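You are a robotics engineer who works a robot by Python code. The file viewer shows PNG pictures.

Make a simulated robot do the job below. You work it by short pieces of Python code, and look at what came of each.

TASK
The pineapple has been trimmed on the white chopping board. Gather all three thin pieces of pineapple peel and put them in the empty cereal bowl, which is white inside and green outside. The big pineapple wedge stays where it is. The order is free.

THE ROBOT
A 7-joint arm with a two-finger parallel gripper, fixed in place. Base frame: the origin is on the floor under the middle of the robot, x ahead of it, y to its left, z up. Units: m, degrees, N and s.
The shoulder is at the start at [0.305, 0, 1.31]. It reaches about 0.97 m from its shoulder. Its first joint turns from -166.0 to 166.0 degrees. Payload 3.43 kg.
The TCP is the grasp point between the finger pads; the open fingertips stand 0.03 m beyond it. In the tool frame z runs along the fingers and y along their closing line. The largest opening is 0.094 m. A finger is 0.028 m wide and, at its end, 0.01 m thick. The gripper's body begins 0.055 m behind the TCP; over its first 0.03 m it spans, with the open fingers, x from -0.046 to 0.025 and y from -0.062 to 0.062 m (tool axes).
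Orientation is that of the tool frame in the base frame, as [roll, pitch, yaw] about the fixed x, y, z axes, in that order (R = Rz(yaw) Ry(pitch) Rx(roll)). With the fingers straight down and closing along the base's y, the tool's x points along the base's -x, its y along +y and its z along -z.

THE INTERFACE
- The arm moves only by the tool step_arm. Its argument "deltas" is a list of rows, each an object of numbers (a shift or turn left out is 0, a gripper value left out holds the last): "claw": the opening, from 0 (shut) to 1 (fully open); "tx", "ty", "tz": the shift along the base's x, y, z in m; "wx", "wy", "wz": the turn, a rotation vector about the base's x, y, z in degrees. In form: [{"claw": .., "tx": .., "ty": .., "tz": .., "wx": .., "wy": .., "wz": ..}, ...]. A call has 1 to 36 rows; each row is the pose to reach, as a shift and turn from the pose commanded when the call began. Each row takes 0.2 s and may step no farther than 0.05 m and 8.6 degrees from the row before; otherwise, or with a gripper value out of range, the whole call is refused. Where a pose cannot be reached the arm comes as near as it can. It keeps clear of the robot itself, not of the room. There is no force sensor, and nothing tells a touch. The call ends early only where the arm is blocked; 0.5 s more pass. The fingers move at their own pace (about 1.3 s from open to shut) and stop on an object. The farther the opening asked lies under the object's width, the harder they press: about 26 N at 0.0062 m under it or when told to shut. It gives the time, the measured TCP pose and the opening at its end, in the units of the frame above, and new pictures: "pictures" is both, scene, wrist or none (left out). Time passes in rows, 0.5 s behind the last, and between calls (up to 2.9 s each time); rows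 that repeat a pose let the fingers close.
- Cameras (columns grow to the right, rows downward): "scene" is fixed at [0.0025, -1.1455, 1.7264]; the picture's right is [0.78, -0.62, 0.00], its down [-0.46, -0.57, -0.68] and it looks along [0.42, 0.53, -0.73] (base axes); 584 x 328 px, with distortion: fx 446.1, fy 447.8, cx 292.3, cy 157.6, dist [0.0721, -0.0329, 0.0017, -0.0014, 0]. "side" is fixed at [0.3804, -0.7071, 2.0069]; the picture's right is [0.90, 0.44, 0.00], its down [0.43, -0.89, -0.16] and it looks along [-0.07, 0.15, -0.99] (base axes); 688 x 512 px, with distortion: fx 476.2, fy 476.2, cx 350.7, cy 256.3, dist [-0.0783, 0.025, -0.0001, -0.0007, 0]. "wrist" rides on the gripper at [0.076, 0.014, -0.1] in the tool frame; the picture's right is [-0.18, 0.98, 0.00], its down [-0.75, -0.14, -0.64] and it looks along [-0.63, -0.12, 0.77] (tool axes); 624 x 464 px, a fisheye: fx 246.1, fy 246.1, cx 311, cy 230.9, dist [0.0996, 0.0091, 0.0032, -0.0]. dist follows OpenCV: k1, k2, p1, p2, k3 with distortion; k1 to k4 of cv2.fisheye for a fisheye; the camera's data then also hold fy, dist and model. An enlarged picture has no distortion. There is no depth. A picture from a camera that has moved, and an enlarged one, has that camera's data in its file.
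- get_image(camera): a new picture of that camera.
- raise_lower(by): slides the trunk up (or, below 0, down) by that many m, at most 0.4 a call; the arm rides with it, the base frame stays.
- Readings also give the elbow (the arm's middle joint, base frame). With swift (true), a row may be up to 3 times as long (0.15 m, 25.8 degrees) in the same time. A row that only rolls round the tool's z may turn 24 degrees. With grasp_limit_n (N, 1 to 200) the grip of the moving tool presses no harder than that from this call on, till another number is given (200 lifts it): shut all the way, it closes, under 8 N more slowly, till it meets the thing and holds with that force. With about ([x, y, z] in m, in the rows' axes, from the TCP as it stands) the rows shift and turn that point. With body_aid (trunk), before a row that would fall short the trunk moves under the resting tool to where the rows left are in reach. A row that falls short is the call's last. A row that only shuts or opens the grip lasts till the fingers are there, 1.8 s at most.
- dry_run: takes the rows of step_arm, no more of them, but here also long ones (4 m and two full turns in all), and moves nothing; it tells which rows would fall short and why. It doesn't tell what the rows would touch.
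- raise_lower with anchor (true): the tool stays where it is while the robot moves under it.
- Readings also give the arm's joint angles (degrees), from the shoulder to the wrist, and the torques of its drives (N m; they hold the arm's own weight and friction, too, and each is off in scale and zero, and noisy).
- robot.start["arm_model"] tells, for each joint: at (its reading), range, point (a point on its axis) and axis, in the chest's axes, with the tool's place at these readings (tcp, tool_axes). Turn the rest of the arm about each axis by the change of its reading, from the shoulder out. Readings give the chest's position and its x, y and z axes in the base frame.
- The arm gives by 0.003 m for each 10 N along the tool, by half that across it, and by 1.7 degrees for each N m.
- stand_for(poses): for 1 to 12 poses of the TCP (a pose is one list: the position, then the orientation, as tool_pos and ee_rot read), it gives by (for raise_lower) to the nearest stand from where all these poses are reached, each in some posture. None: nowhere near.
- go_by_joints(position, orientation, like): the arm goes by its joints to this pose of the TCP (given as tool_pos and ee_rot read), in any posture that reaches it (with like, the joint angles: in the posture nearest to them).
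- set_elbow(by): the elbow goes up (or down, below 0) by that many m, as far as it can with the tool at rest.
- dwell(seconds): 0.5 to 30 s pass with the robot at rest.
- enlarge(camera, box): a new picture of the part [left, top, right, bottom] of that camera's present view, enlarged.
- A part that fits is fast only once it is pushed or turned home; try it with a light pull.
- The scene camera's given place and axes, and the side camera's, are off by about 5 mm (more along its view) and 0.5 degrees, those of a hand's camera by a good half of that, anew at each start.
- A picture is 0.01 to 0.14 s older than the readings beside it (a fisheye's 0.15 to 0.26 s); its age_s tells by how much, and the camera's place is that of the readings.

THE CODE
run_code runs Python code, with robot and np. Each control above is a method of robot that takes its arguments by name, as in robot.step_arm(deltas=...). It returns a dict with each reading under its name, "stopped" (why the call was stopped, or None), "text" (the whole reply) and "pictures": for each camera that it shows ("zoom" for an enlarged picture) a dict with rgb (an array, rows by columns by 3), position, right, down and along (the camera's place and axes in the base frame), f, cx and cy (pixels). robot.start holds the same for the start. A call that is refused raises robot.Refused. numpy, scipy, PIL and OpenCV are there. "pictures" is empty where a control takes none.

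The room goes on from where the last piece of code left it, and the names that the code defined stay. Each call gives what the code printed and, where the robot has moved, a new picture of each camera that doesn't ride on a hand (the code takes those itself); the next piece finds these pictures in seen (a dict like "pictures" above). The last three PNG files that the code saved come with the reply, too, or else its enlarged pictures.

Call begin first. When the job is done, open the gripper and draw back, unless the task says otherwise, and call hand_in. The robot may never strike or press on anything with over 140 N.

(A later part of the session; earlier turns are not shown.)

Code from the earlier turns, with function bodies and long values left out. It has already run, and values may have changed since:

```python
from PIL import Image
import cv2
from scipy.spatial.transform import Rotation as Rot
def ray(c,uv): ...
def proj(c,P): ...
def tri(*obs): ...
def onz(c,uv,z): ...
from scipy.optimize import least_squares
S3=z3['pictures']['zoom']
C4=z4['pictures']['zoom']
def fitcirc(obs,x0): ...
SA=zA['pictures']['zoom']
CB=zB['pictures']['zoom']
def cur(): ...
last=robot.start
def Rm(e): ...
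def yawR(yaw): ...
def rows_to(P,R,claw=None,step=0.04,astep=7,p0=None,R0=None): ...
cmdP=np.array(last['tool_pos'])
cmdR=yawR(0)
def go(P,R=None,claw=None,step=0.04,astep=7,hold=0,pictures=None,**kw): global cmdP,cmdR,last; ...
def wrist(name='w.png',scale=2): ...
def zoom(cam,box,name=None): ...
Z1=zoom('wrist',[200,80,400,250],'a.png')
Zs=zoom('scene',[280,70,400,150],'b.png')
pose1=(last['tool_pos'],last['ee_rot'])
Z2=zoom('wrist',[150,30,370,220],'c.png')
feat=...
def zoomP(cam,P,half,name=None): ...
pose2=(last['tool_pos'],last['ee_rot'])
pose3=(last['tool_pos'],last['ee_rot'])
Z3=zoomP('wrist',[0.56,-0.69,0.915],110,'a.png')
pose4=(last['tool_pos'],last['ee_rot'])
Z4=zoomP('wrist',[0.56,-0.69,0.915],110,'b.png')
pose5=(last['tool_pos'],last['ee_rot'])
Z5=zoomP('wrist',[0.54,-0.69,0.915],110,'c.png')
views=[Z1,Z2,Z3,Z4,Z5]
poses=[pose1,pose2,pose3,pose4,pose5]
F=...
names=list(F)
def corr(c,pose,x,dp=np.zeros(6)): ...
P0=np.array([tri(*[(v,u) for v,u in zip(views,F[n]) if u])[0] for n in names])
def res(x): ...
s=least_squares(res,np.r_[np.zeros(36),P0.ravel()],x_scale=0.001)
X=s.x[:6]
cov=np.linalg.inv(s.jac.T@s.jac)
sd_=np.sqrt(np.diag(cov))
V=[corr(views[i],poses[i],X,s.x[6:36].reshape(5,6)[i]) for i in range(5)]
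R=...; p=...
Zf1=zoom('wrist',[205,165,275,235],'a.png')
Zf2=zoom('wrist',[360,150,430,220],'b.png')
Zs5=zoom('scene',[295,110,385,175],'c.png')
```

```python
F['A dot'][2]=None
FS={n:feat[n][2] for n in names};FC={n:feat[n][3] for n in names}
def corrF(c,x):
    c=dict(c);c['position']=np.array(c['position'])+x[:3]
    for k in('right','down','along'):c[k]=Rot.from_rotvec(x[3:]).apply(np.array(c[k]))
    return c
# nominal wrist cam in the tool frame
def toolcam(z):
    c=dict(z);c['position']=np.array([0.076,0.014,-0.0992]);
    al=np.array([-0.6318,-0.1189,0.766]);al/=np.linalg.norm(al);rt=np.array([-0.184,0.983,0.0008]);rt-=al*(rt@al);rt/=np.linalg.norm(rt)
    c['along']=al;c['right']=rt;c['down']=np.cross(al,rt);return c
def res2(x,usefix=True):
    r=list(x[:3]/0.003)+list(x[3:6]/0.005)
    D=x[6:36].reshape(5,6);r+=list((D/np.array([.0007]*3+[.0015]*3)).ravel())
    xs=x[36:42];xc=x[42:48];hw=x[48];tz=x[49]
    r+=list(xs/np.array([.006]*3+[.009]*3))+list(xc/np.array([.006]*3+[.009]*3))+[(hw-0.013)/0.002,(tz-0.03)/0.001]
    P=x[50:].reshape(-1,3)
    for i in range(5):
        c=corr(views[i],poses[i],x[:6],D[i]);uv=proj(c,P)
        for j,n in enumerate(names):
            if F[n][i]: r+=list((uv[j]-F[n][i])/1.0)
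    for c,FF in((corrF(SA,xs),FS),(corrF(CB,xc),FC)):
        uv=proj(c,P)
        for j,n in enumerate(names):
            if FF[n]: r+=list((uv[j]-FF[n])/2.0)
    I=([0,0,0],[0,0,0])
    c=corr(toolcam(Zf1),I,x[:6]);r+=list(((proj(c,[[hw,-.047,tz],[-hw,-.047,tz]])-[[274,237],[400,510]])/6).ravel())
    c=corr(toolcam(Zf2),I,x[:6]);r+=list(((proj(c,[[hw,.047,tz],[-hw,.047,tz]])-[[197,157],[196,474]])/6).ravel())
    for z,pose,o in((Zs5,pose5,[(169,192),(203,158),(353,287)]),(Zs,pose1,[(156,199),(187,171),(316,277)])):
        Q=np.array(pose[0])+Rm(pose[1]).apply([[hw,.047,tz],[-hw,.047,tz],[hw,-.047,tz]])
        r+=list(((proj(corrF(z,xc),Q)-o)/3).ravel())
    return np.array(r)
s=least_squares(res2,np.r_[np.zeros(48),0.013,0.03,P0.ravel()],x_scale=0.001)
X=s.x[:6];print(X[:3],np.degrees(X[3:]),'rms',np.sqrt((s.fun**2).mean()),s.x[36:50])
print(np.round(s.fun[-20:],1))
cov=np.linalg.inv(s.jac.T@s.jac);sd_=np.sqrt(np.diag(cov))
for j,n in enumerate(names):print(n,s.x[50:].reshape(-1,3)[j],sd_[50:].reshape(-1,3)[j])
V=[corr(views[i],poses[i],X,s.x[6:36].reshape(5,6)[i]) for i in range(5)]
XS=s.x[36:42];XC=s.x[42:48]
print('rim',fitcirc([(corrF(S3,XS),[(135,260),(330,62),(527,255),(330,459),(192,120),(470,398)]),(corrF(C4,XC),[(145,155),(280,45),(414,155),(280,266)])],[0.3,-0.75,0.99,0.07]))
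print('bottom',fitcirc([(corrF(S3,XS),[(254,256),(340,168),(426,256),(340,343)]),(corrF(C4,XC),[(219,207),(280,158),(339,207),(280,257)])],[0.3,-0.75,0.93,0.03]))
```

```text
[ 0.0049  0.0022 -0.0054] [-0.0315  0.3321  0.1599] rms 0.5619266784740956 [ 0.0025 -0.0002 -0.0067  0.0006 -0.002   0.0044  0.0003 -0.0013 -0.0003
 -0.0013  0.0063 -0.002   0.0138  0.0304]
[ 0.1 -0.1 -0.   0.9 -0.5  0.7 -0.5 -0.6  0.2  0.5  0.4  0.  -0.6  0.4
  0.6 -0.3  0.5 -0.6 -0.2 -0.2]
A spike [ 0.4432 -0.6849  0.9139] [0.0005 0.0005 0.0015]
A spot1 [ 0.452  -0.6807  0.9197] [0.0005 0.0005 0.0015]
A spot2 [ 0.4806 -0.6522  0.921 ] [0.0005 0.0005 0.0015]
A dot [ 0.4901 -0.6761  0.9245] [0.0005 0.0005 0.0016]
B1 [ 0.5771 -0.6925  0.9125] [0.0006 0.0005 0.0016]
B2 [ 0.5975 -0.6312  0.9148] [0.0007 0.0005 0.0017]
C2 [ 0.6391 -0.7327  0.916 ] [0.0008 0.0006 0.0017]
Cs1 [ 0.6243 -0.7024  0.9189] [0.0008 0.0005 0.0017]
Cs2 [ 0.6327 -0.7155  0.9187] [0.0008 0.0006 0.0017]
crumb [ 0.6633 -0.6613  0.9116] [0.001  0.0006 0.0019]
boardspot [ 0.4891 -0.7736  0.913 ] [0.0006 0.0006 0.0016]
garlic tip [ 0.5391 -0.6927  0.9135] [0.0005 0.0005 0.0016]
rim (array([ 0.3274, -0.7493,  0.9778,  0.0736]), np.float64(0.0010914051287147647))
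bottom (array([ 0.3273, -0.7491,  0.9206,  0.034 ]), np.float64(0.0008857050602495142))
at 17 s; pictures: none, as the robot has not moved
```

```python
def ortho(c,z,x0,x1,y0,y1,res=0.0003):
    xs=np.arange(x0,x1,res);ys=np.arange(y1,y0,-res)
    XX,YY=np.meshgrid(xs,ys);P=np.stack([XX.ravel(),YY.ravel(),np.full(XX.size,z)],1)-np.array(c['position'])
    d=P@np.array(c['along']);u=(P@np.array(c['right']))/d*c['f']+c['cx'];v=(P@np.array(c['down']))/d*c['f']+c['cy']
    im=cv2.remap(np.ascontiguousarray(c['rgb']),u.reshape(XX.shape).astype('f4'),v.reshape(XX.shape).astype('f4'),cv2.INTER_CUBIC)
    f=lambda p:(int(round((p[0]-x0)/res)),int(round((y1-p[1])/res)))
    for x in np.arange(np.ceil(x0/.02)*.02,x1,.02):
        cv2.line(im,f((x,y0)),f((x,y1)),(90,90,255),1);cv2.putText(im,'%.2f'%x,(f((x,y1))[0]+2,12),0,0.4,(0,0,0))
    for y in np.arange(np.ceil(y0/.02)*.02,y1,.02):
        cv2.line(im,f((x0,y)),f((x1,y)),(90,90,255),1);cv2.putText(im,'%.2f'%y,(2,f((x0,y))[1]-2),0,0.4,(0,0,0))
    return im,f
def drawgrip(im,f,c,yaw,gap,col=(255,0,0)):
    R=Rot.from_euler('z',yaw,degrees=True)
    for sgn in(-1,1):
        pts=[np.array(list(c)+[0])+R.apply([a,sgn*b,0]) for a,b in[(-.014,gap/2),(.014,gap/2),(.014,gap/2+.01),(-.014,gap/2+.01)]]
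        cv2.polylines(im,[np.array([f(p) for p in pts])],True,col,1)
    cv2.circle(im,f(c),3,col,-1)
G={'A':((0.484,-0.667),8,0.065),'B':((0.586,-0.663),72,0.04),'C':((0.630,-0.701),28,0.06)}
for nm,c in(('a.png',V[2]),('b.png',V[3]),('c.png',corrF(SA,XS))):
    im,f=ortho(c,0.917,0.42,0.72,-0.78,-0.60)
    for k,(cc,yaw,gap) in G.items():drawgrip(im,f,cc,yaw,gap)
    Image.fromarray(im).save(nm)
```

```text
at 17 s; pictures: a.png, b.png, c.png
```

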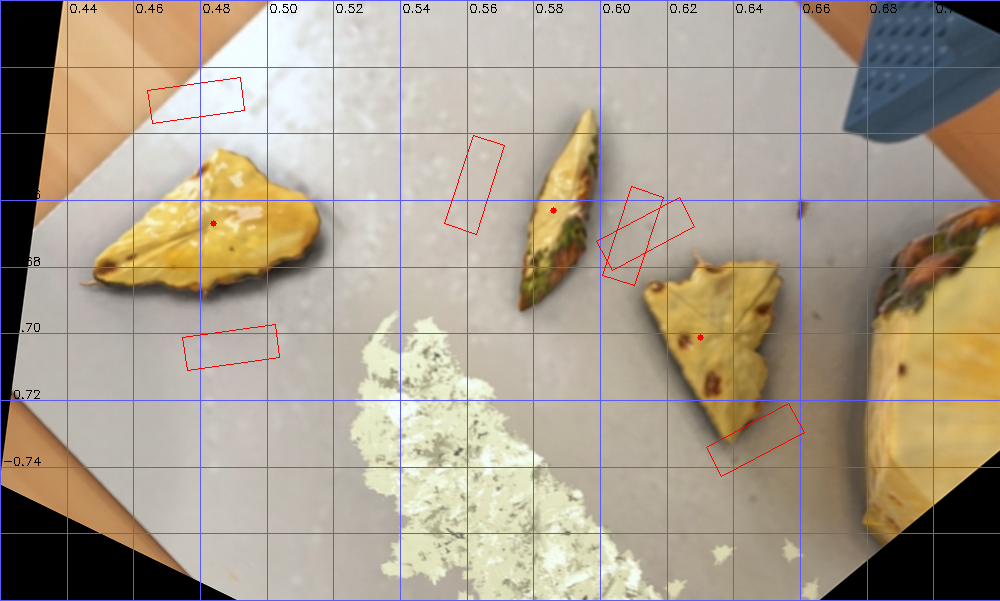

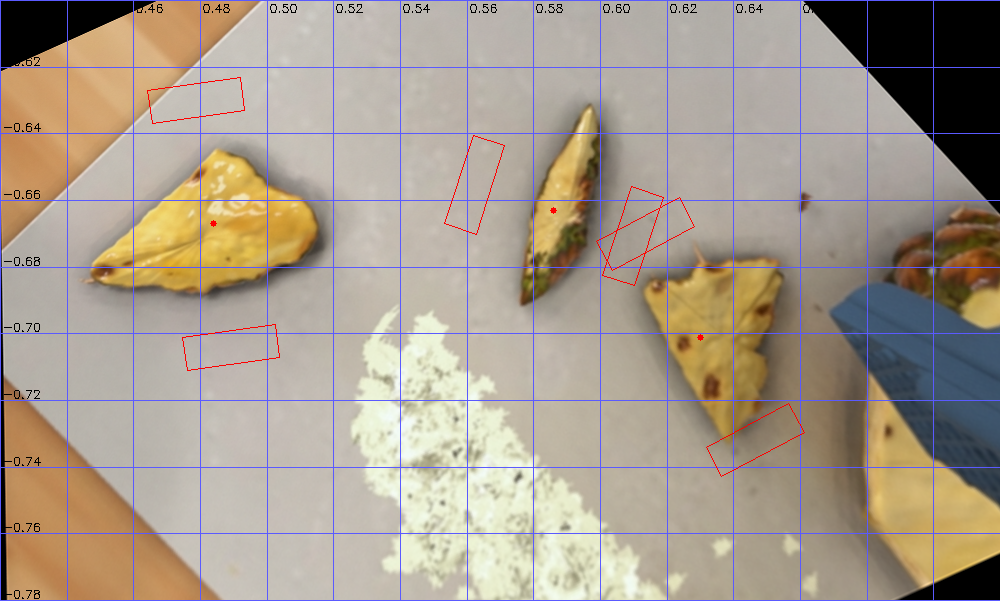

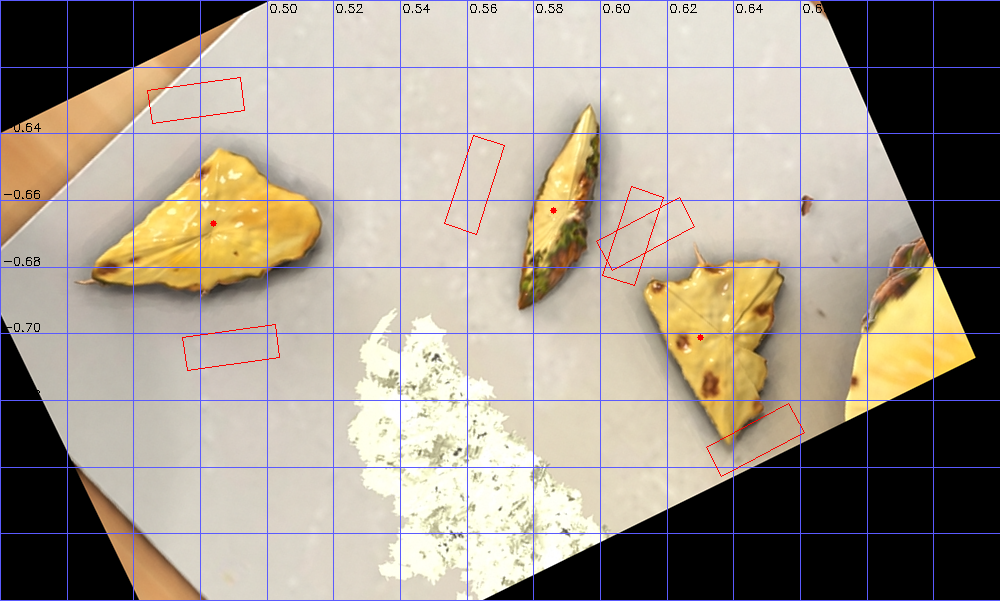

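```python
cmdP=cmdP+np.array([-0.0008,0.0008,0.0026])
go([0.484,-0.666,1.0],yawR(8),claw=0.68,hold=2)
go([0.484,-0.666,0.962],step=0.015,hold=2)
zoom('wrist',[220,120,400,270],'a.png');zoom('scene',[295,140,375,205],'b.png')
```

```text
pos [0.4847, -0.6653, 1.0001] rot [180.0, -0.3, -171.7] gap 0.0642 stopped None err [0.0007 0.0007 0.0001]
   q [46.1, 82.6, 93.6, 61.0, 94.7, 83.2, 64.3] tau [-0.21, 29.55, -8.87, 1.96, -0.21, 0.31, 0.14] elbow [0.5561, -0.3143, 1.2517]
pos [0.4846, -0.6643, 0.9608] rot [179.9, -0.3, -171.7] gap 0.0642 stopped None err [ 0.0006  0.0017 -0.0012]
   q [47.0, 79.8, 95.1, 58.6, 96.0, 80.3, 65.3] tau [-0.86, 29.69, -8.14, 2.85, -0.19, 0.21, -0.01] elbow [0.5484, -0.3183, 1.2329]
at 19 s; pictures: scene, side, a.png, b.png
```

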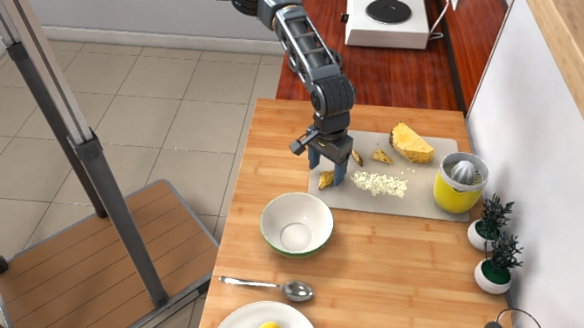

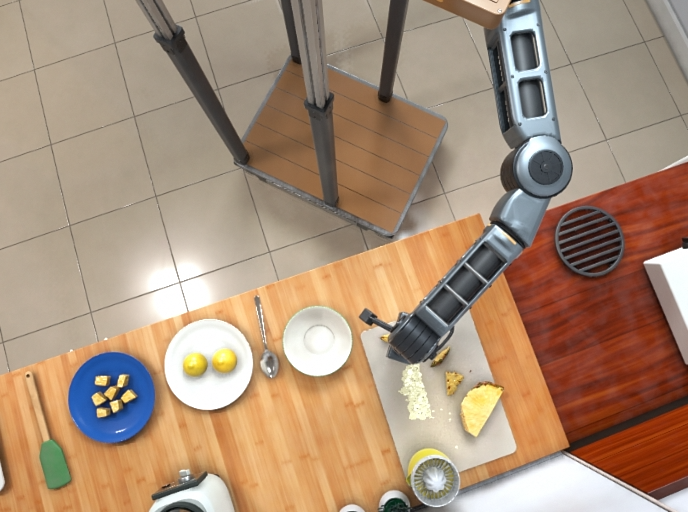

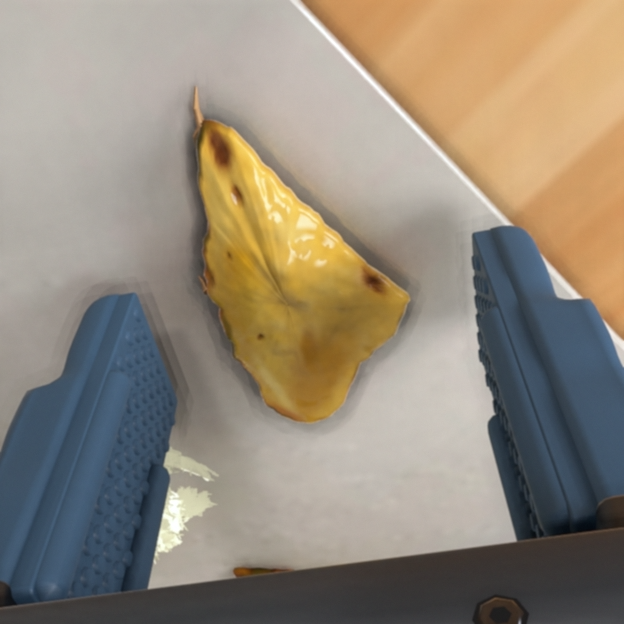

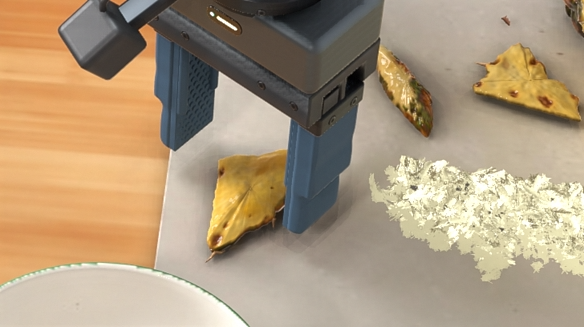

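```python
for z in (0.951,0.947,0.9445,0.943):
    go([0.484,-0.6665,z],step=0.006,hold=1)
zoom('wrist',[220,120,400,270],'a.png');zoom('scene',[295,140,375,205],'b.png')
```

```text
pos [0.4841, -0.6662, 0.9501] rot [179.9, -0.3, -171.7] gap 0.0642 stopped None err [ 0.0001  0.0003 -0.0009]
   q [47.5, 79.1, 95.4, 57.6, 96.3, 79.6, 65.6] tau [-0.3, 30.02, -8.41, 2.92, -0.07, 0.12, 0.02] elbow [0.5436, -0.3158, 1.2249]
pos [0.4833, -0.6642, 0.9452] rot [180.0, -0.4, -171.7] gap 0.0642 stopped None err [-0.0007  0.0023 -0.0018]
   q [47.4, 78.7, 95.6, 57.6, 96.5, 79.2, 65.6] tau [-1.46, 30.25, -8.53, 2.64, -0.15, 0.29, -0.07] elbow [0.5437, -0.3155, 1.2243]
pos [0.4843, -0.6645, 0.9439] rot [180.0, -0.4, -171.7] gap 0.0637 stopped None err [ 0.0003  0.002  -0.0006]
   q [47.5, 78.6, 95.6, 57.4, 96.6, 79.0, 65.8] tau [-0.18, 29.55, -7.73, 2.73, -0.08, 0.33, 0.03] elbow [0.5425, -0.3156, 1.2227]
pos [0.4843, -0.6648, 0.9439] rot [180.0, -0.3, -171.7] gap 0.064 stopped None err [0.0003 0.0017 0.0009]
   q [47.6, 78.6, 95.7, 57.2, 96.6, 79.0, 65.8] tau [-0.35, 28.98, -7.09, 2.47, 0.01, 0.08, -0.08] elbow [0.5457, -0.3175, 1.2236]
at 21 s; pictures: scene, side, a.png, b.png
```

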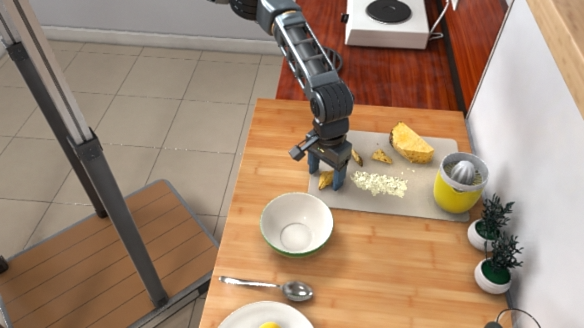

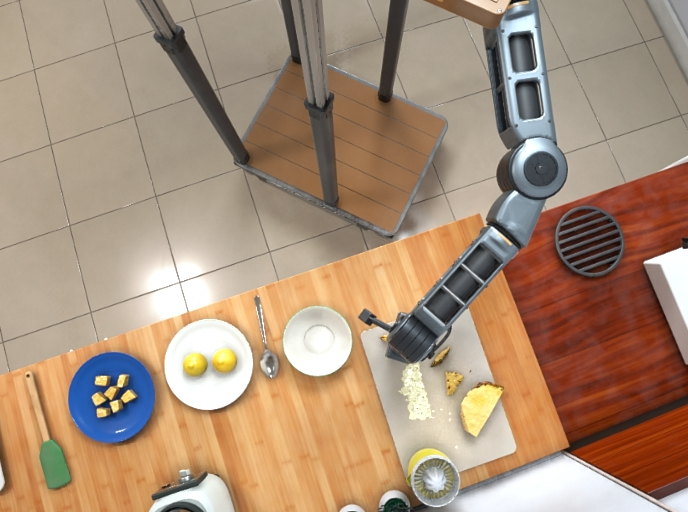

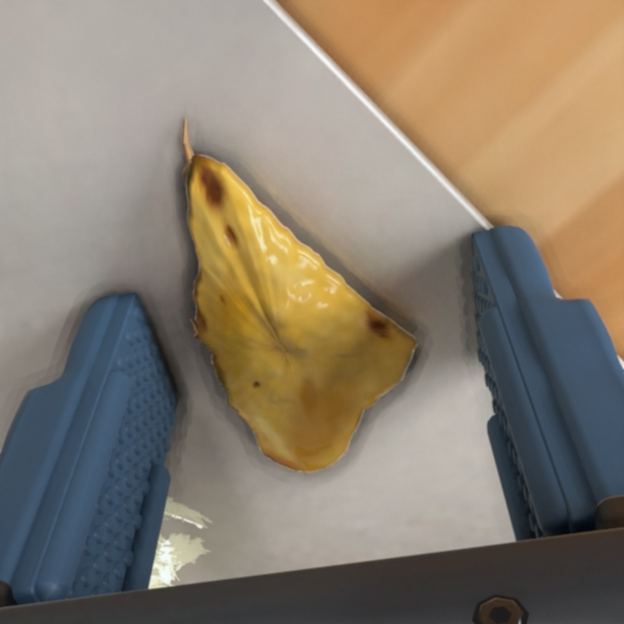

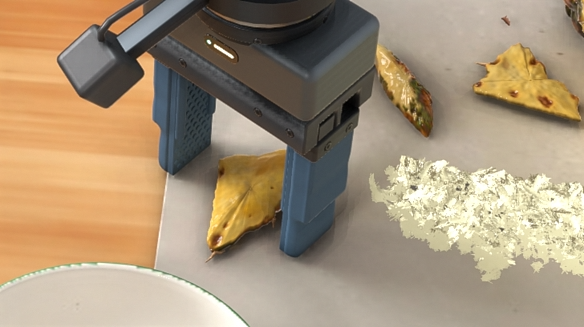

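```python
def grip(claw,**kw):
    global last
    last=robot.step_arm(deltas=[{'claw':claw}],**kw)
    print('grip gap',last['finger_gap'],last['tool_pos'],last['stopped'],'tau',last['joint torques'])
go([0.484,-0.6665,0.9435])
grip(0.0,grasp_limit_n=10)
last=robot.dwell(seconds=0.6);print(last['finger_gap'])
zoom('wrist',[220,120,400,270],'a.png')
go([0.484,-0.6665,0.98],step=0.01,hold=1)
zoom('wrist',[220,120,400,270],'b.png');zoom('scene',[295,130,375,195],'c.png')
```

```text
pos [0.4843, -0.6648, 0.9439] rot [180.0, -0.3, -171.7] gap 0.064 stopped None err [0.0003 0.0017 0.0004]
   q [47.6, 78.6, 95.7, 57.3, 96.6, 79.0, 65.8] tau [-0.39, 29.31, -7.62, 2.58, 0.03, 0.16, 0.02] elbow [0.5457, -0.3175, 1.2236]
grip gap 0.0386 [0.4831, -0.6654, 0.9432] None tau [-0.11, 28.03, -7.28, 1.66, -0.21, 0.09, 0.09]
0.0388
pos [0.4846, -0.6646, 0.9785] rot [179.9, 0.0, -172.1] gap 0.0388 stopped None err [ 0.0006  0.0019 -0.0015]
   q [46.5, 81.3, 94.7, 59.9, 95.2, 81.6, 64.9] tau [-0.76, 29.26, -8.74, 2.04, -0.17, 0.21, 0.11] elbow [0.5516, -0.3169, 1.2444]
at 25 s; pictures: scene, side, a.png, b.png, c.png
```

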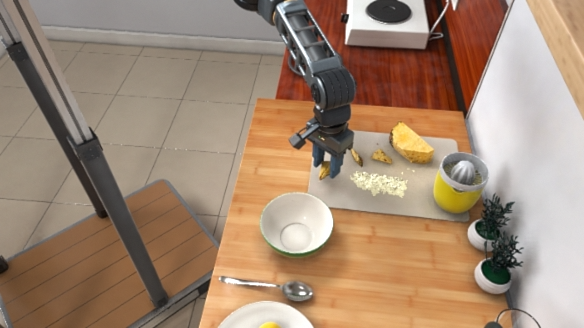

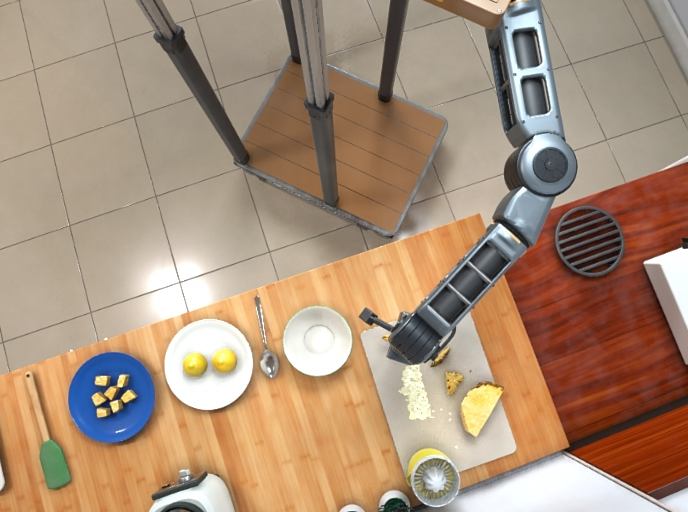

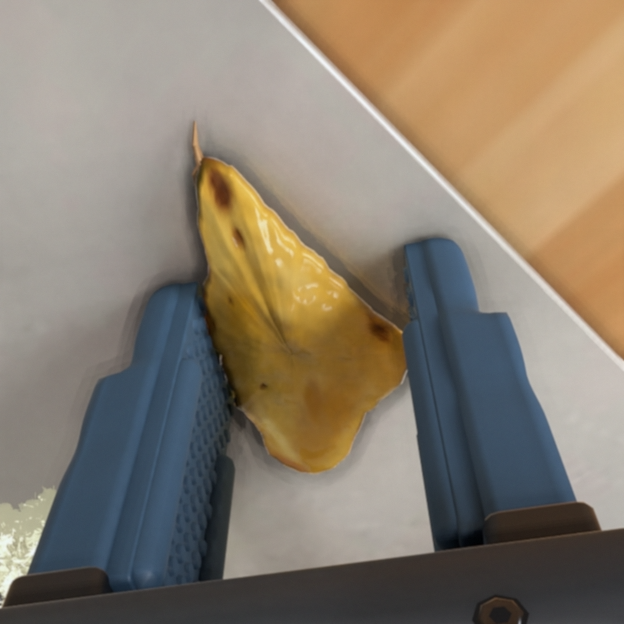

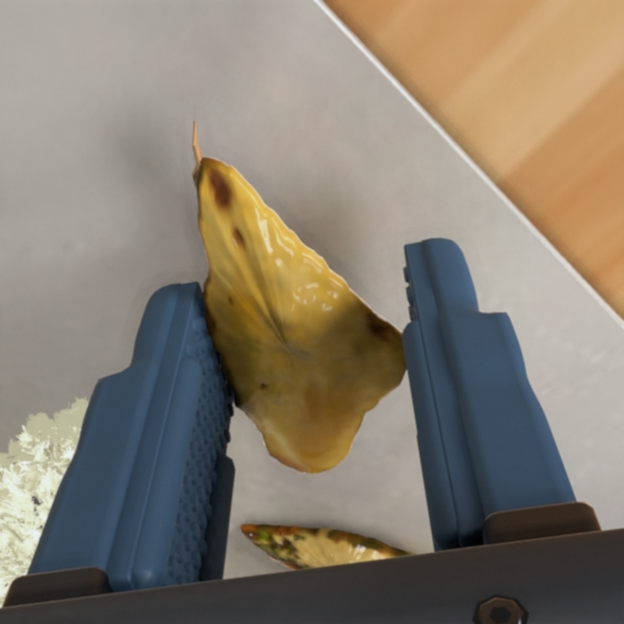

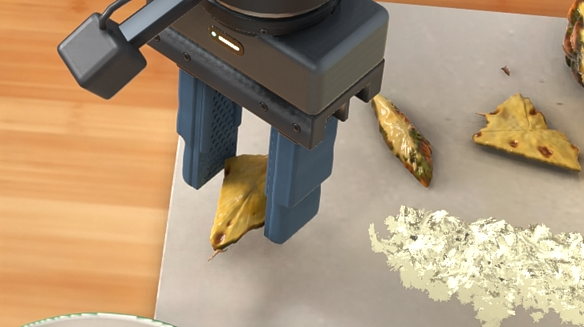

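```python
go([0.484,-0.6665,1.05],step=0.025)
go([0.331,-0.749,1.05],step=0.025,hold=1)
def wc():
    c=robot.get_image(camera='wrist')['pictures']['wrist']
    return corr(c,(last['tool_pos'],last['ee_rot']),X)
def circ(c,r,z):
    t=np.linspace(0,2*np.pi,60);return np.stack([c[0]+r*np.cos(t),c[1]+r*np.sin(t),np.full(60,z)],1)
def showbowl(name='a.png'):
    z=zoom('wrist',[190,40,430,280]);c=corr(z,(last['tool_pos'],last['ee_rot']),X);im=z['rgb'].copy()
    for r,zz in((0.0736,0.9778),(0.034,0.9206)):
        for u in proj(c,circ((0.3273,-0.7492),r,zz)):cv2.circle(im,(int(u[0]),int(u[1])),1,(255,0,0),-1)
    Image.fromarray(im).save(name)
showbowl()
```

```text
pos [0.4838, -0.665, 1.0511] rot [180.0, -0.1, -172.1] gap 0.0388 stopped None err [-0.0002  0.0015  0.0011]
   q [45.4, 86.6, 92.2, 63.1, 91.9, 86.4, 63.4] tau [-0.03, 30.15, -9.63, 1.62, -0.16, 0.49, 0.09] elbow [0.5589, -0.3168, 1.2793]
pos [0.331, -0.7489, 1.0514] rot [180.0, -0.1, -172.1] gap 0.0388 stopped None err [0.     0.0001 0.0014]
   q [71.8, 86.6, 91.5, 34.5, 90.6, 86.2, 65.7] tau [-1.05, 32.92, -5.93, 2.14, -0.11, 0.16, -0.11] elbow [0.3973, -0.3928, 1.2827]
at 28 s; pictures: scene, side, a.png
```

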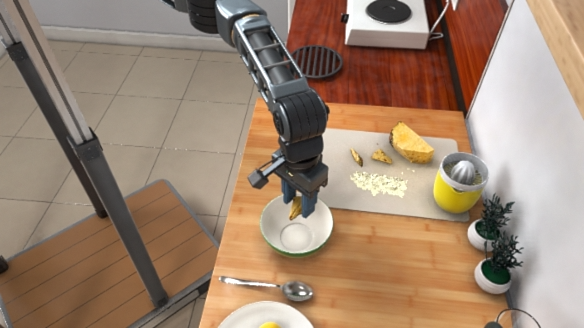

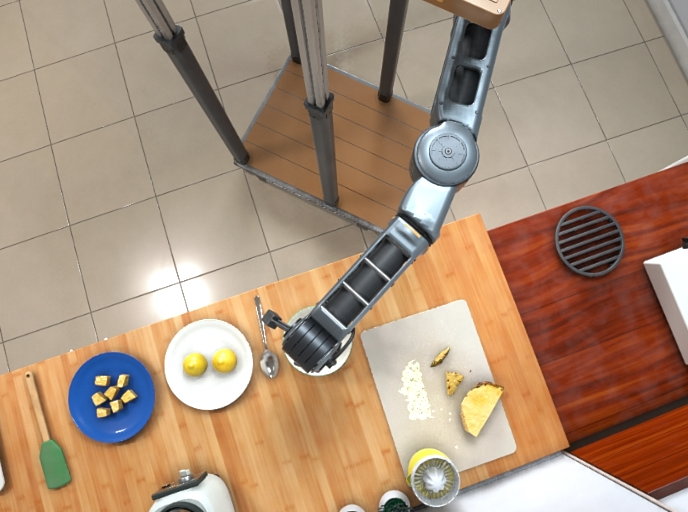

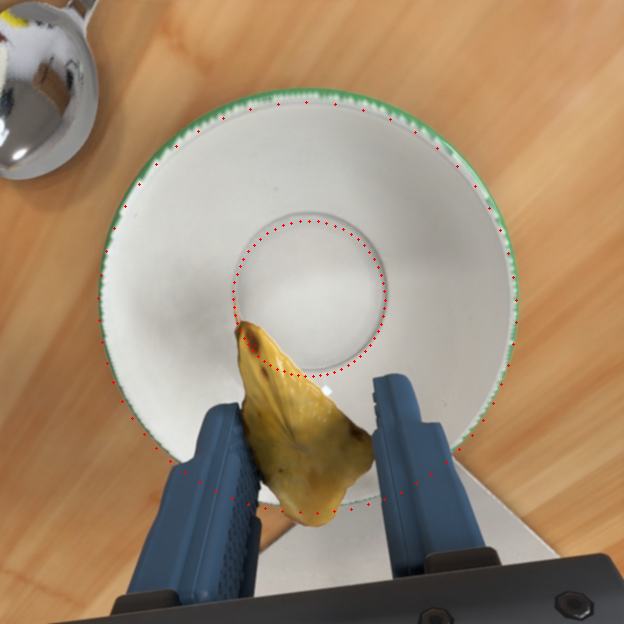

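```python
go([0.328,-0.7495,0.98],step=0.02)
go([0.328,-0.7495,0.957],step=0.008,hold=1)
zoom('wrist',[200,100,420,280],'a.png')
grip(0.54)
last=robot.dwell(seconds=0.5)
zoom('wrist',[200,100,420,280],'b.png')
go([0.328,-0.7495,1.05],step=0.02)
showbowl('c.png')
```

```text
pos [0.3275, -0.7498, 0.9806] rot [179.9, 0.0, -172.1] gap 0.0388 stopped None err [-0.0005 -0.0003  0.0006]
   q [75.6, 81.4, 92.6, 26.8, 91.6, 81.1, 69.4] tau [-0.06, 34.3, -4.34, 2.0, -0.1, 0.11, -0.03] elbow [0.3651, -0.3934, 1.2427]
pos [0.3282, -0.7495, 0.9569] rot [179.9, 0.0, -172.1] gap 0.0388 stopped None err [ 0.0002  0.     -0.0001]
   q [78.8, 78.8, 90.1, 19.8, 93.7, 79.4, 73.1] tau [-0.15, 33.72, -3.67, 1.25, -0.26, 0.32, -0.03] elbow [0.3436, -0.3966, 1.2346]
grip gap 0.0506 [0.3282, -0.75, 0.957] None tau [-0.15, 33.73, -3.29, 2.38, -0.16, 0.2, -0.14]
pos [0.3277, -0.7484, 1.0493] rot [179.9, -0.1, -172.1] gap 0.0506 stopped None err [-0.0003  0.0011 -0.0007]
   q [72.4, 85.6, 89.7, 33.7, 92.6, 86.5, 65.9] tau [-0.29, 33.57, -5.41, 2.04, -0.14, 0.32, -0.01] elbow [0.391, -0.3939, 1.2793]
at 34 s; pictures: scene, side, a.png, b.png, c.png
```

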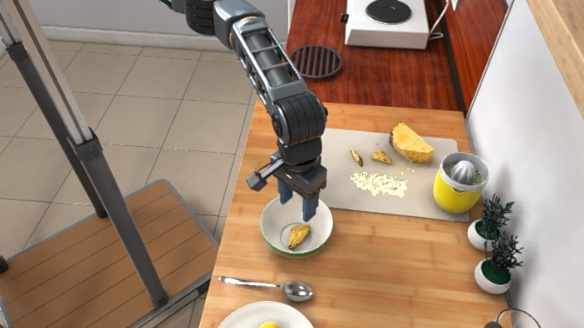

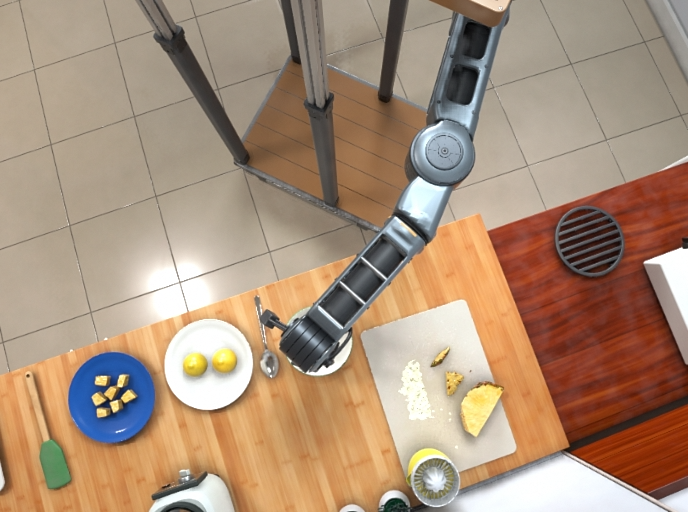

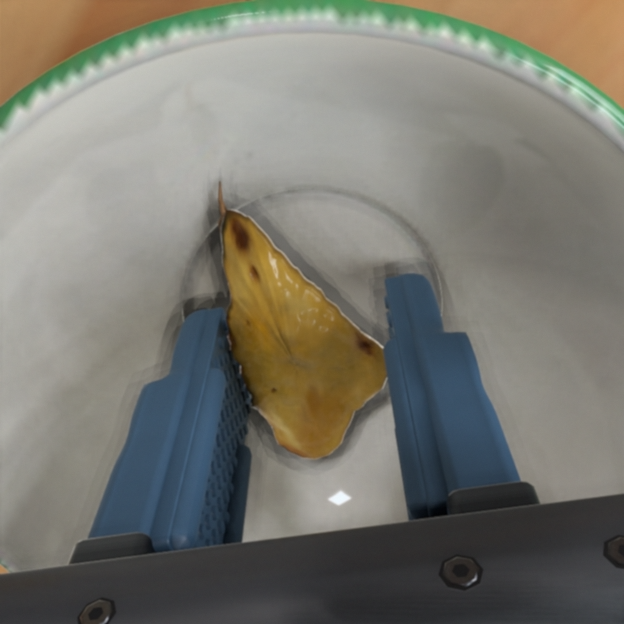

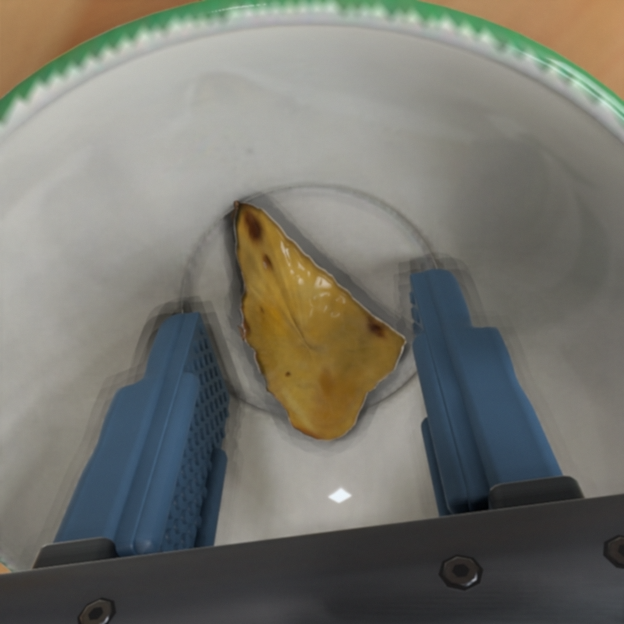

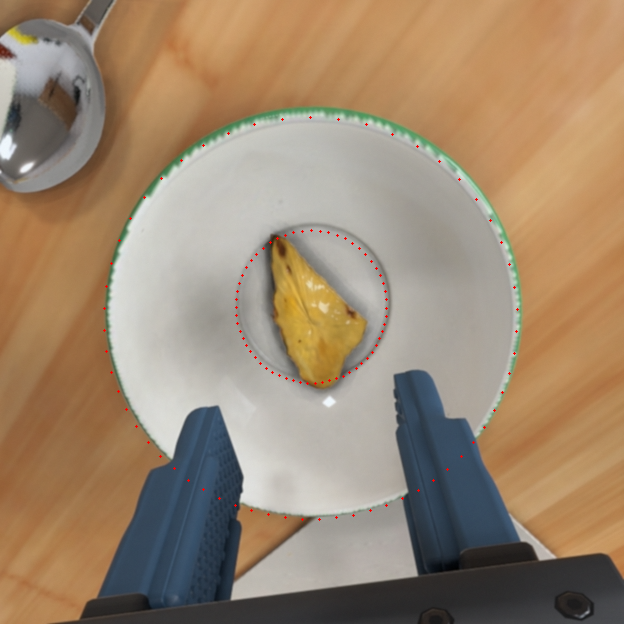

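```python
last=robot.raise_lower(by=-0.08,anchor=True);print(last['text'])
print(robot.dry_run(deltas=rows_to([0.636,-0.705,0.943],yawR(5),p0=cmdP,R0=cmdR))['text'])
go([0.587,-0.6615,1.05],yawR(73),claw=0.40,hold=1)
go([0.587,-0.6615,0.99],step=0.025,hold=2)
zoom('wrist',[220,100,400,270],'a.png');zoom('scene',[320,120,400,185],'b.png')
```

```text
time_s: 35.4
tool_pos: [0.3281, -0.75, 1.0508]
ee_rot: [179.9, -0.1, -172.1]
finger_gap: 0.0506
joint angles: [72.1, 91.9, 89.7, 34.6, 89.0, 91.7, 65.4]
joint torques: [-0.4, 32.98, -5.59, 1.42, -0.11, 0.18, 0.1]
elbow: [0.3934, -0.3966, 1.2468]
trunk travel left (down, up): [-0.345, 0.145]
chest position: [0.3056, -0.0022, 1.2315]
chest axes: [[1.0, 0.0, -0.0011], [0.0, 1.0, 0.0012], [0.0011, -0.0012, 1.0]]
would fall short: row 8, 9 (row 8: the arm is stretched; short by 0.022 m and 0.0 degrees; no clear posture reaches the last pose from here; it does with the tool turned by [-30.0, -3.0, 0.0] degrees about the base axes; with body_aid the robot looks for a place from which the rows are in reach)
pos [0.5868, -0.6595, 1.0501] rot [180.0, -0.1, -107.1] gap 0.0387 stopped None err [-0.0002  0.002   0.0001]
   q [42.1, 90.7, 87.2, 53.1, 91.2, 92.5, 11.9] tau [-0.34, 31.6, -8.39, 2.0, -0.01, 0.2, -0.06] elbow [0.5776, -0.2987, 1.2414]
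pos [0.585, -0.6597, 0.9904] rot [179.9, 0.0, -107.1] gap 0.0387 stopped None err [-0.002   0.0018  0.0004]
   q [42.4, 86.4, 89.4, 52.5, 93.2, 88.2, 12.2] tau [-0.02, 30.73, -7.44, 1.91, -0.18, 0.22, -0.02] elbow [0.5749, -0.3016, 1.2092]
at 39 s; pictures: scene, side, a.png, b.png
```

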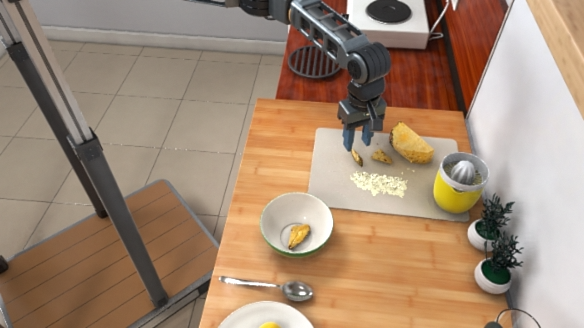

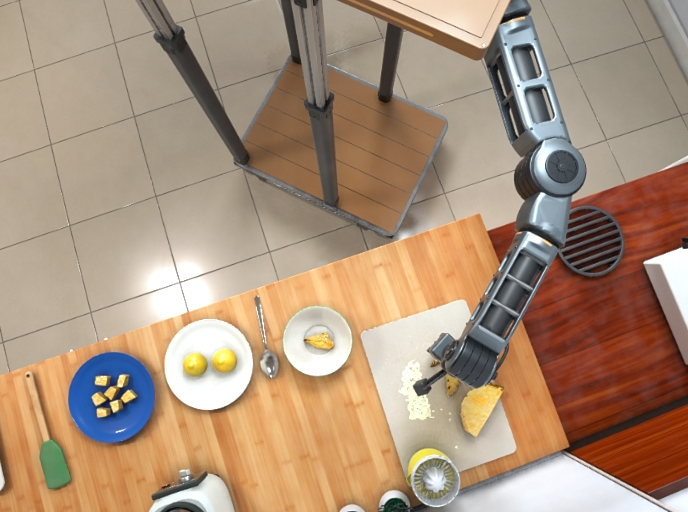

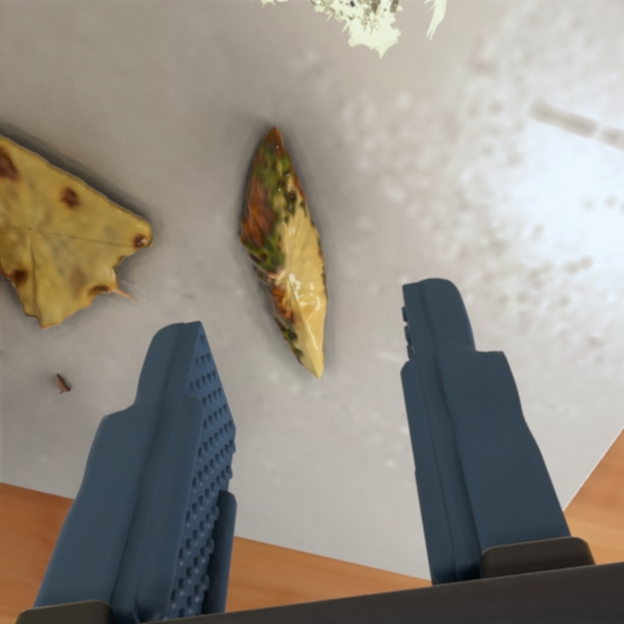

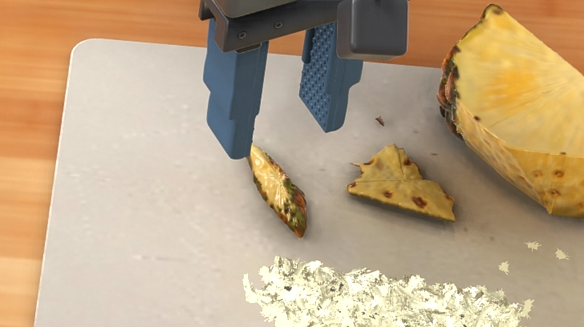

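```python
def showmap(g,name,z=0.917,box=(0.53,0.74,-0.78,-0.60),wb=[180,60,440,290]):
    zz=zoom('wrist',wb);c=corr(zz,(last['tool_pos'],last['ee_rot']),X)
    im,f=ortho(c,z,*box)
    for gg in g:drawgrip(im,f,*gg)
    Image.fromarray(im).save(name);return c
cB=showmap([((0.587,-0.6615),73,0.038)],'a.png')
go([0.5875,-0.6625,0.96],step=0.015)
for z in (0.949,0.9455,0.9435):
    go([0.5875,-0.6625,z],step=0.006,hold=1)
zoom('wrist',[220,120,400,270],'b.png');zoom('scene',[320,120,400,185],'c.png')
```

```text
pos [0.5868, -0.6609, 0.9583] rot [179.9, 0.0, -107.1] gap 0.0387 stopped None err [-0.0007  0.0016 -0.0017]
   q [42.9, 84.2, 90.4, 51.0, 94.2, 86.0, 13.0] tau [-0.87, 31.39, -7.76, 1.9, -0.27, 0.21, -0.12] elbow [0.571, -0.301, 1.1959]
pos [0.586, -0.6614, 0.9501] rot [179.9, 0.0, -107.1] gap 0.0387 stopped None err [-0.0015  0.0011  0.0011]
   q [43.4, 83.5, 90.8, 50.1, 94.5, 85.2, 13.4] tau [-0.8, 30.85, -7.82, 2.85, -0.06, 0.24, 0.01] elbow [0.5665, -0.304, 1.1873]
pos [0.5865, -0.662, 0.9457] rot [179.9, 0.0, -107.1] gap 0.0387 stopped None err [-0.001   0.0005  0.0002]
   q [43.3, 83.2, 90.9, 50.2, 94.6, 84.9, 13.4] tau [-0.46, 32.21, -7.78, 2.48, -0.11, 0.3, -0.09] elbow [0.5698, -0.3027, 1.1877]
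pos [0.5869, -0.6602, 0.9444] rot [179.9, 0.0, -107.1] gap 0.0387 stopped None err [-0.0006  0.0023  0.0009]
   q [43.3, 83.1, 91.0, 50.0, 94.6, 84.8, 13.5] tau [-0.2, 31.13, -7.76, 1.83, -0.28, 0.19, 0.03] elbow [0.5698, -0.3027, 1.1877]
at 43 s; pictures: scene, side, a.png, b.png, c.png
```

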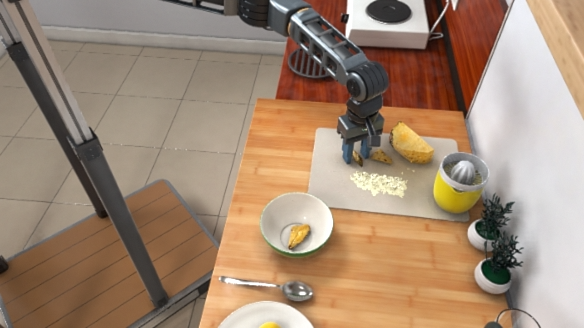

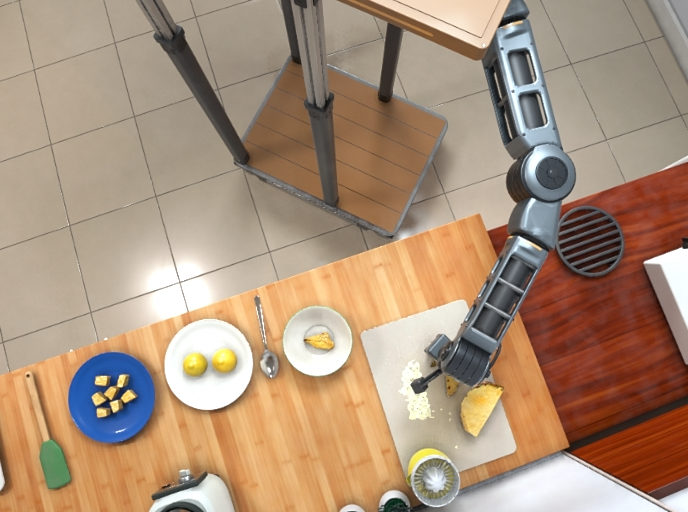

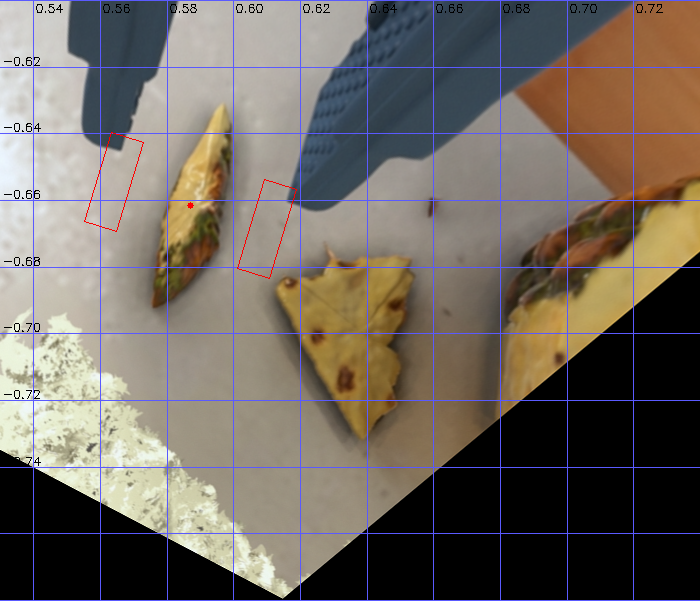

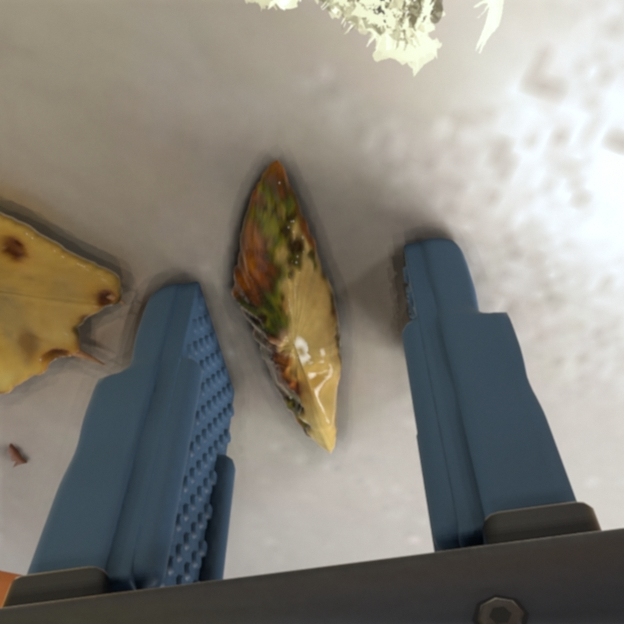

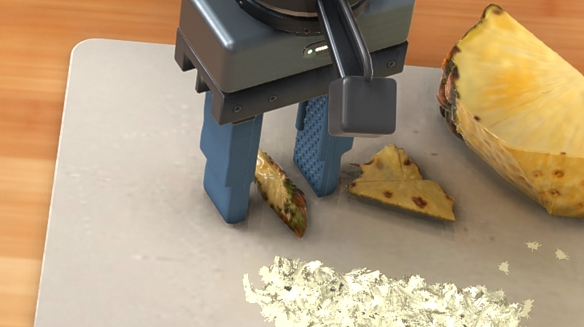

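```python
grip(0.33)
go([0.587,-0.6655,0.9432],hold=1)
grip(0.0,grasp_limit_n=9)
last=robot.dwell(seconds=0.6);print(last['finger_gap'])
zoom('wrist',[220,120,400,270],'a.png')
go([0.587,-0.6655,0.98],step=0.01,hold=1)
zoom('wrist',[220,120,400,270],'b.png');zoom('scene',[320,120,400,185],'c.png')
```

```text
grip gap 0.0312 [0.5866, -0.6611, 0.9434] None tau [0.07, 31.1, -7.36, 1.98, -0.08, 0.22, 0.08]
pos [0.5867, -0.6639, 0.9436] rot [179.7, 0.2, -107.1] gap 0.0312 stopped None err [-0.0003  0.0016  0.0004]
   q [44.2, 83.2, 90.8, 48.2, 94.4, 84.9, 14.4] tau [0.55, 31.98, -7.7, 1.93, -0.12, 0.12, -0.05] elbow [0.5618, -0.3068, 1.1872]
grip gap 0.0175 [0.5858, -0.6661, 0.9435] None tau [-1.53, 30.33, -7.03, 2.01, -0.3, 0.37, 0.0]
0.0174
pos [0.5861, -0.666, 0.9811] rot [179.9, 0.1, -107.2] gap 0.0174 stopped None err [-0.0009 -0.0005  0.0011]
   q [43.9, 85.9, 89.9, 49.4, 93.1, 87.4, 13.8] tau [-0.39, 31.24, -8.1, 2.11, -0.2, 0.24, -0.02] elbow [0.5664, -0.307, 1.2076]
at 48 s; pictures: scene, side, a.png, b.png, c.png
```

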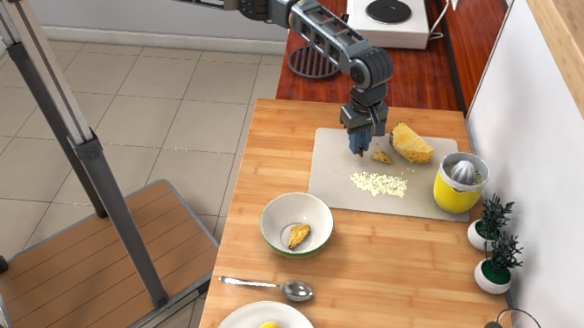

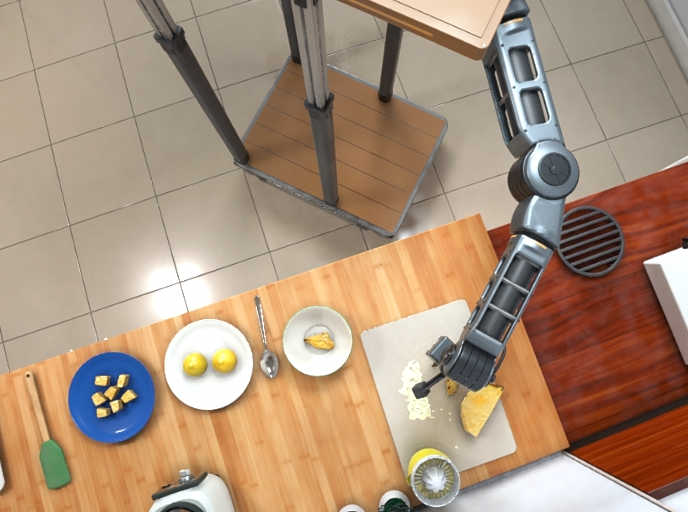

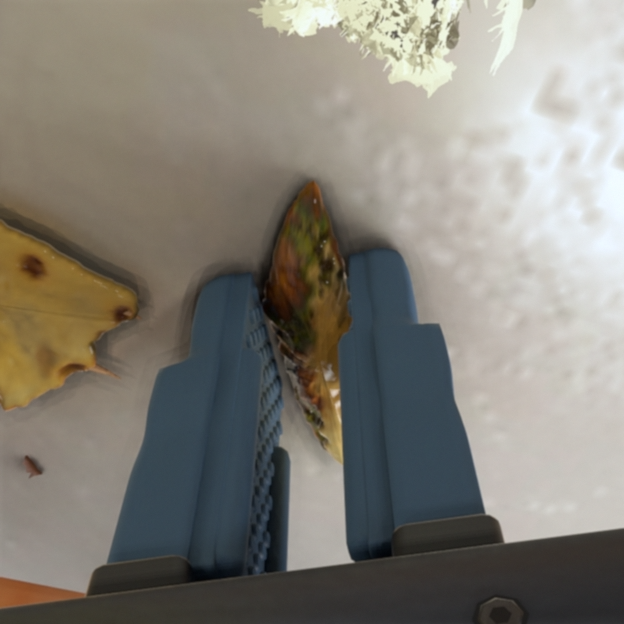

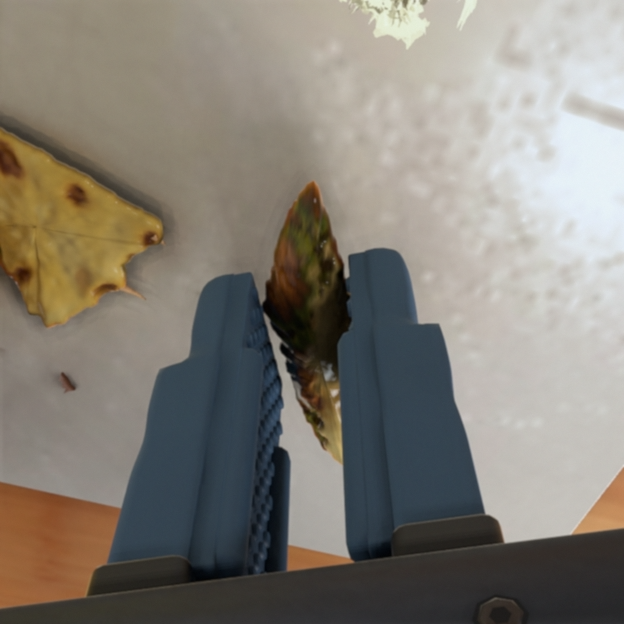

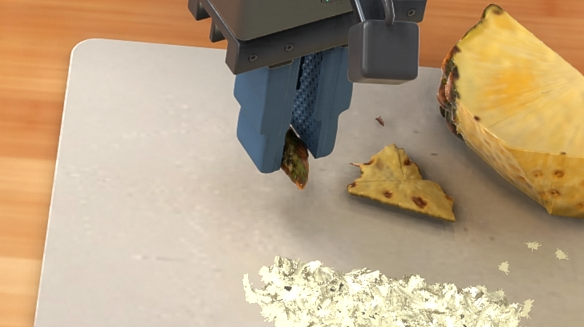

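```python
go([0.587,-0.6655,1.05],step=0.025)
go([0.325,-0.762,1.05],yawR(10),step=0.025,astep=6,hold=1)
showbowl('a.png')
assert last['finger_gap']>0.012
go([0.325,-0.762,0.985],step=0.02)
go([0.325,-0.762,0.966],step=0.007,hold=1)
zoom('wrist',[200,100,420,280],'b.png')
grip(0.31)
last=robot.dwell(seconds=0.5)
go([0.326,-0.758,1.05],step=0.02)
showbowl('c.png')
```

```text
pos [0.5869, -0.6659, 1.0483] rot [179.8, 0.1, -107.2] gap 0.0174 stopped None err [-0.0001 -0.0004 -0.0017]
   q [43.7, 91.0, 88.0, 50.0, 90.5, 92.2, 13.4] tau [-1.51, 31.83, -7.6, 1.9, -0.19, 0.32, 0.03] elbow [0.5694, -0.3052, 1.2427]
pos [0.3239, -0.7621, 1.0489] rot [179.9, -0.1, -169.9] gap 0.0174 stopped None err [-0.0011 -0.0001 -0.0011]
   q [78.6, 91.6, 89.3, 21.4, 90.0, 91.8, 70.0] tau [-1.28, 33.61, -3.31, 1.4, 0.01, 0.13, -0.09] elbow [0.3476, -0.4007, 1.2477]
pos [0.3244, -0.7606, 0.9855] rot [179.9, 0.0, -169.9] gap 0.0174 stopped None err [-0.0006  0.0014  0.0005]
   q [78.8, 86.8, 90.2, 20.8, 90.9, 87.0, 70.3] tau [-0.48, 33.29, -4.05, 1.05, -0.31, 0.13, -0.01] elbow [0.3465, -0.4029, 1.2144]
pos [0.3253, -0.7615, 0.9661] rot [179.9, -0.1, -169.9] gap 0.0174 stopped None err [0.0003 0.0005 0.0001]
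   q [80.6, 85.4, 90.3, 16.9, 91.0, 85.6, 72.3] tau [-1.18, 35.29, -3.14, 1.97, -0.08, 0.19, -0.1] elbow [0.3341, -0.4024, 1.2033]
grip gap 0.0293 [0.3248, -0.7603, 0.9675] None tau [-0.5, 33.91, -3.11, 1.88, -0.05, 0.33, -0.07]
pos [0.3244, -0.7567, 1.0519] rot [179.9, -0.1, -169.9] gap 0.0293 stopped None err [-0.0016  0.0013  0.0019]
   q [75.9, 91.7, 89.4, 27.0, 89.6, 91.9, 67.0] tau [-0.54, 32.85, -4.96, 1.5, -0.14, 0.26, 0.08] elbow [0.3639, -0.3983, 1.2477]
at 57 s; pictures: scene, side, a.png, b.png, c.png
```

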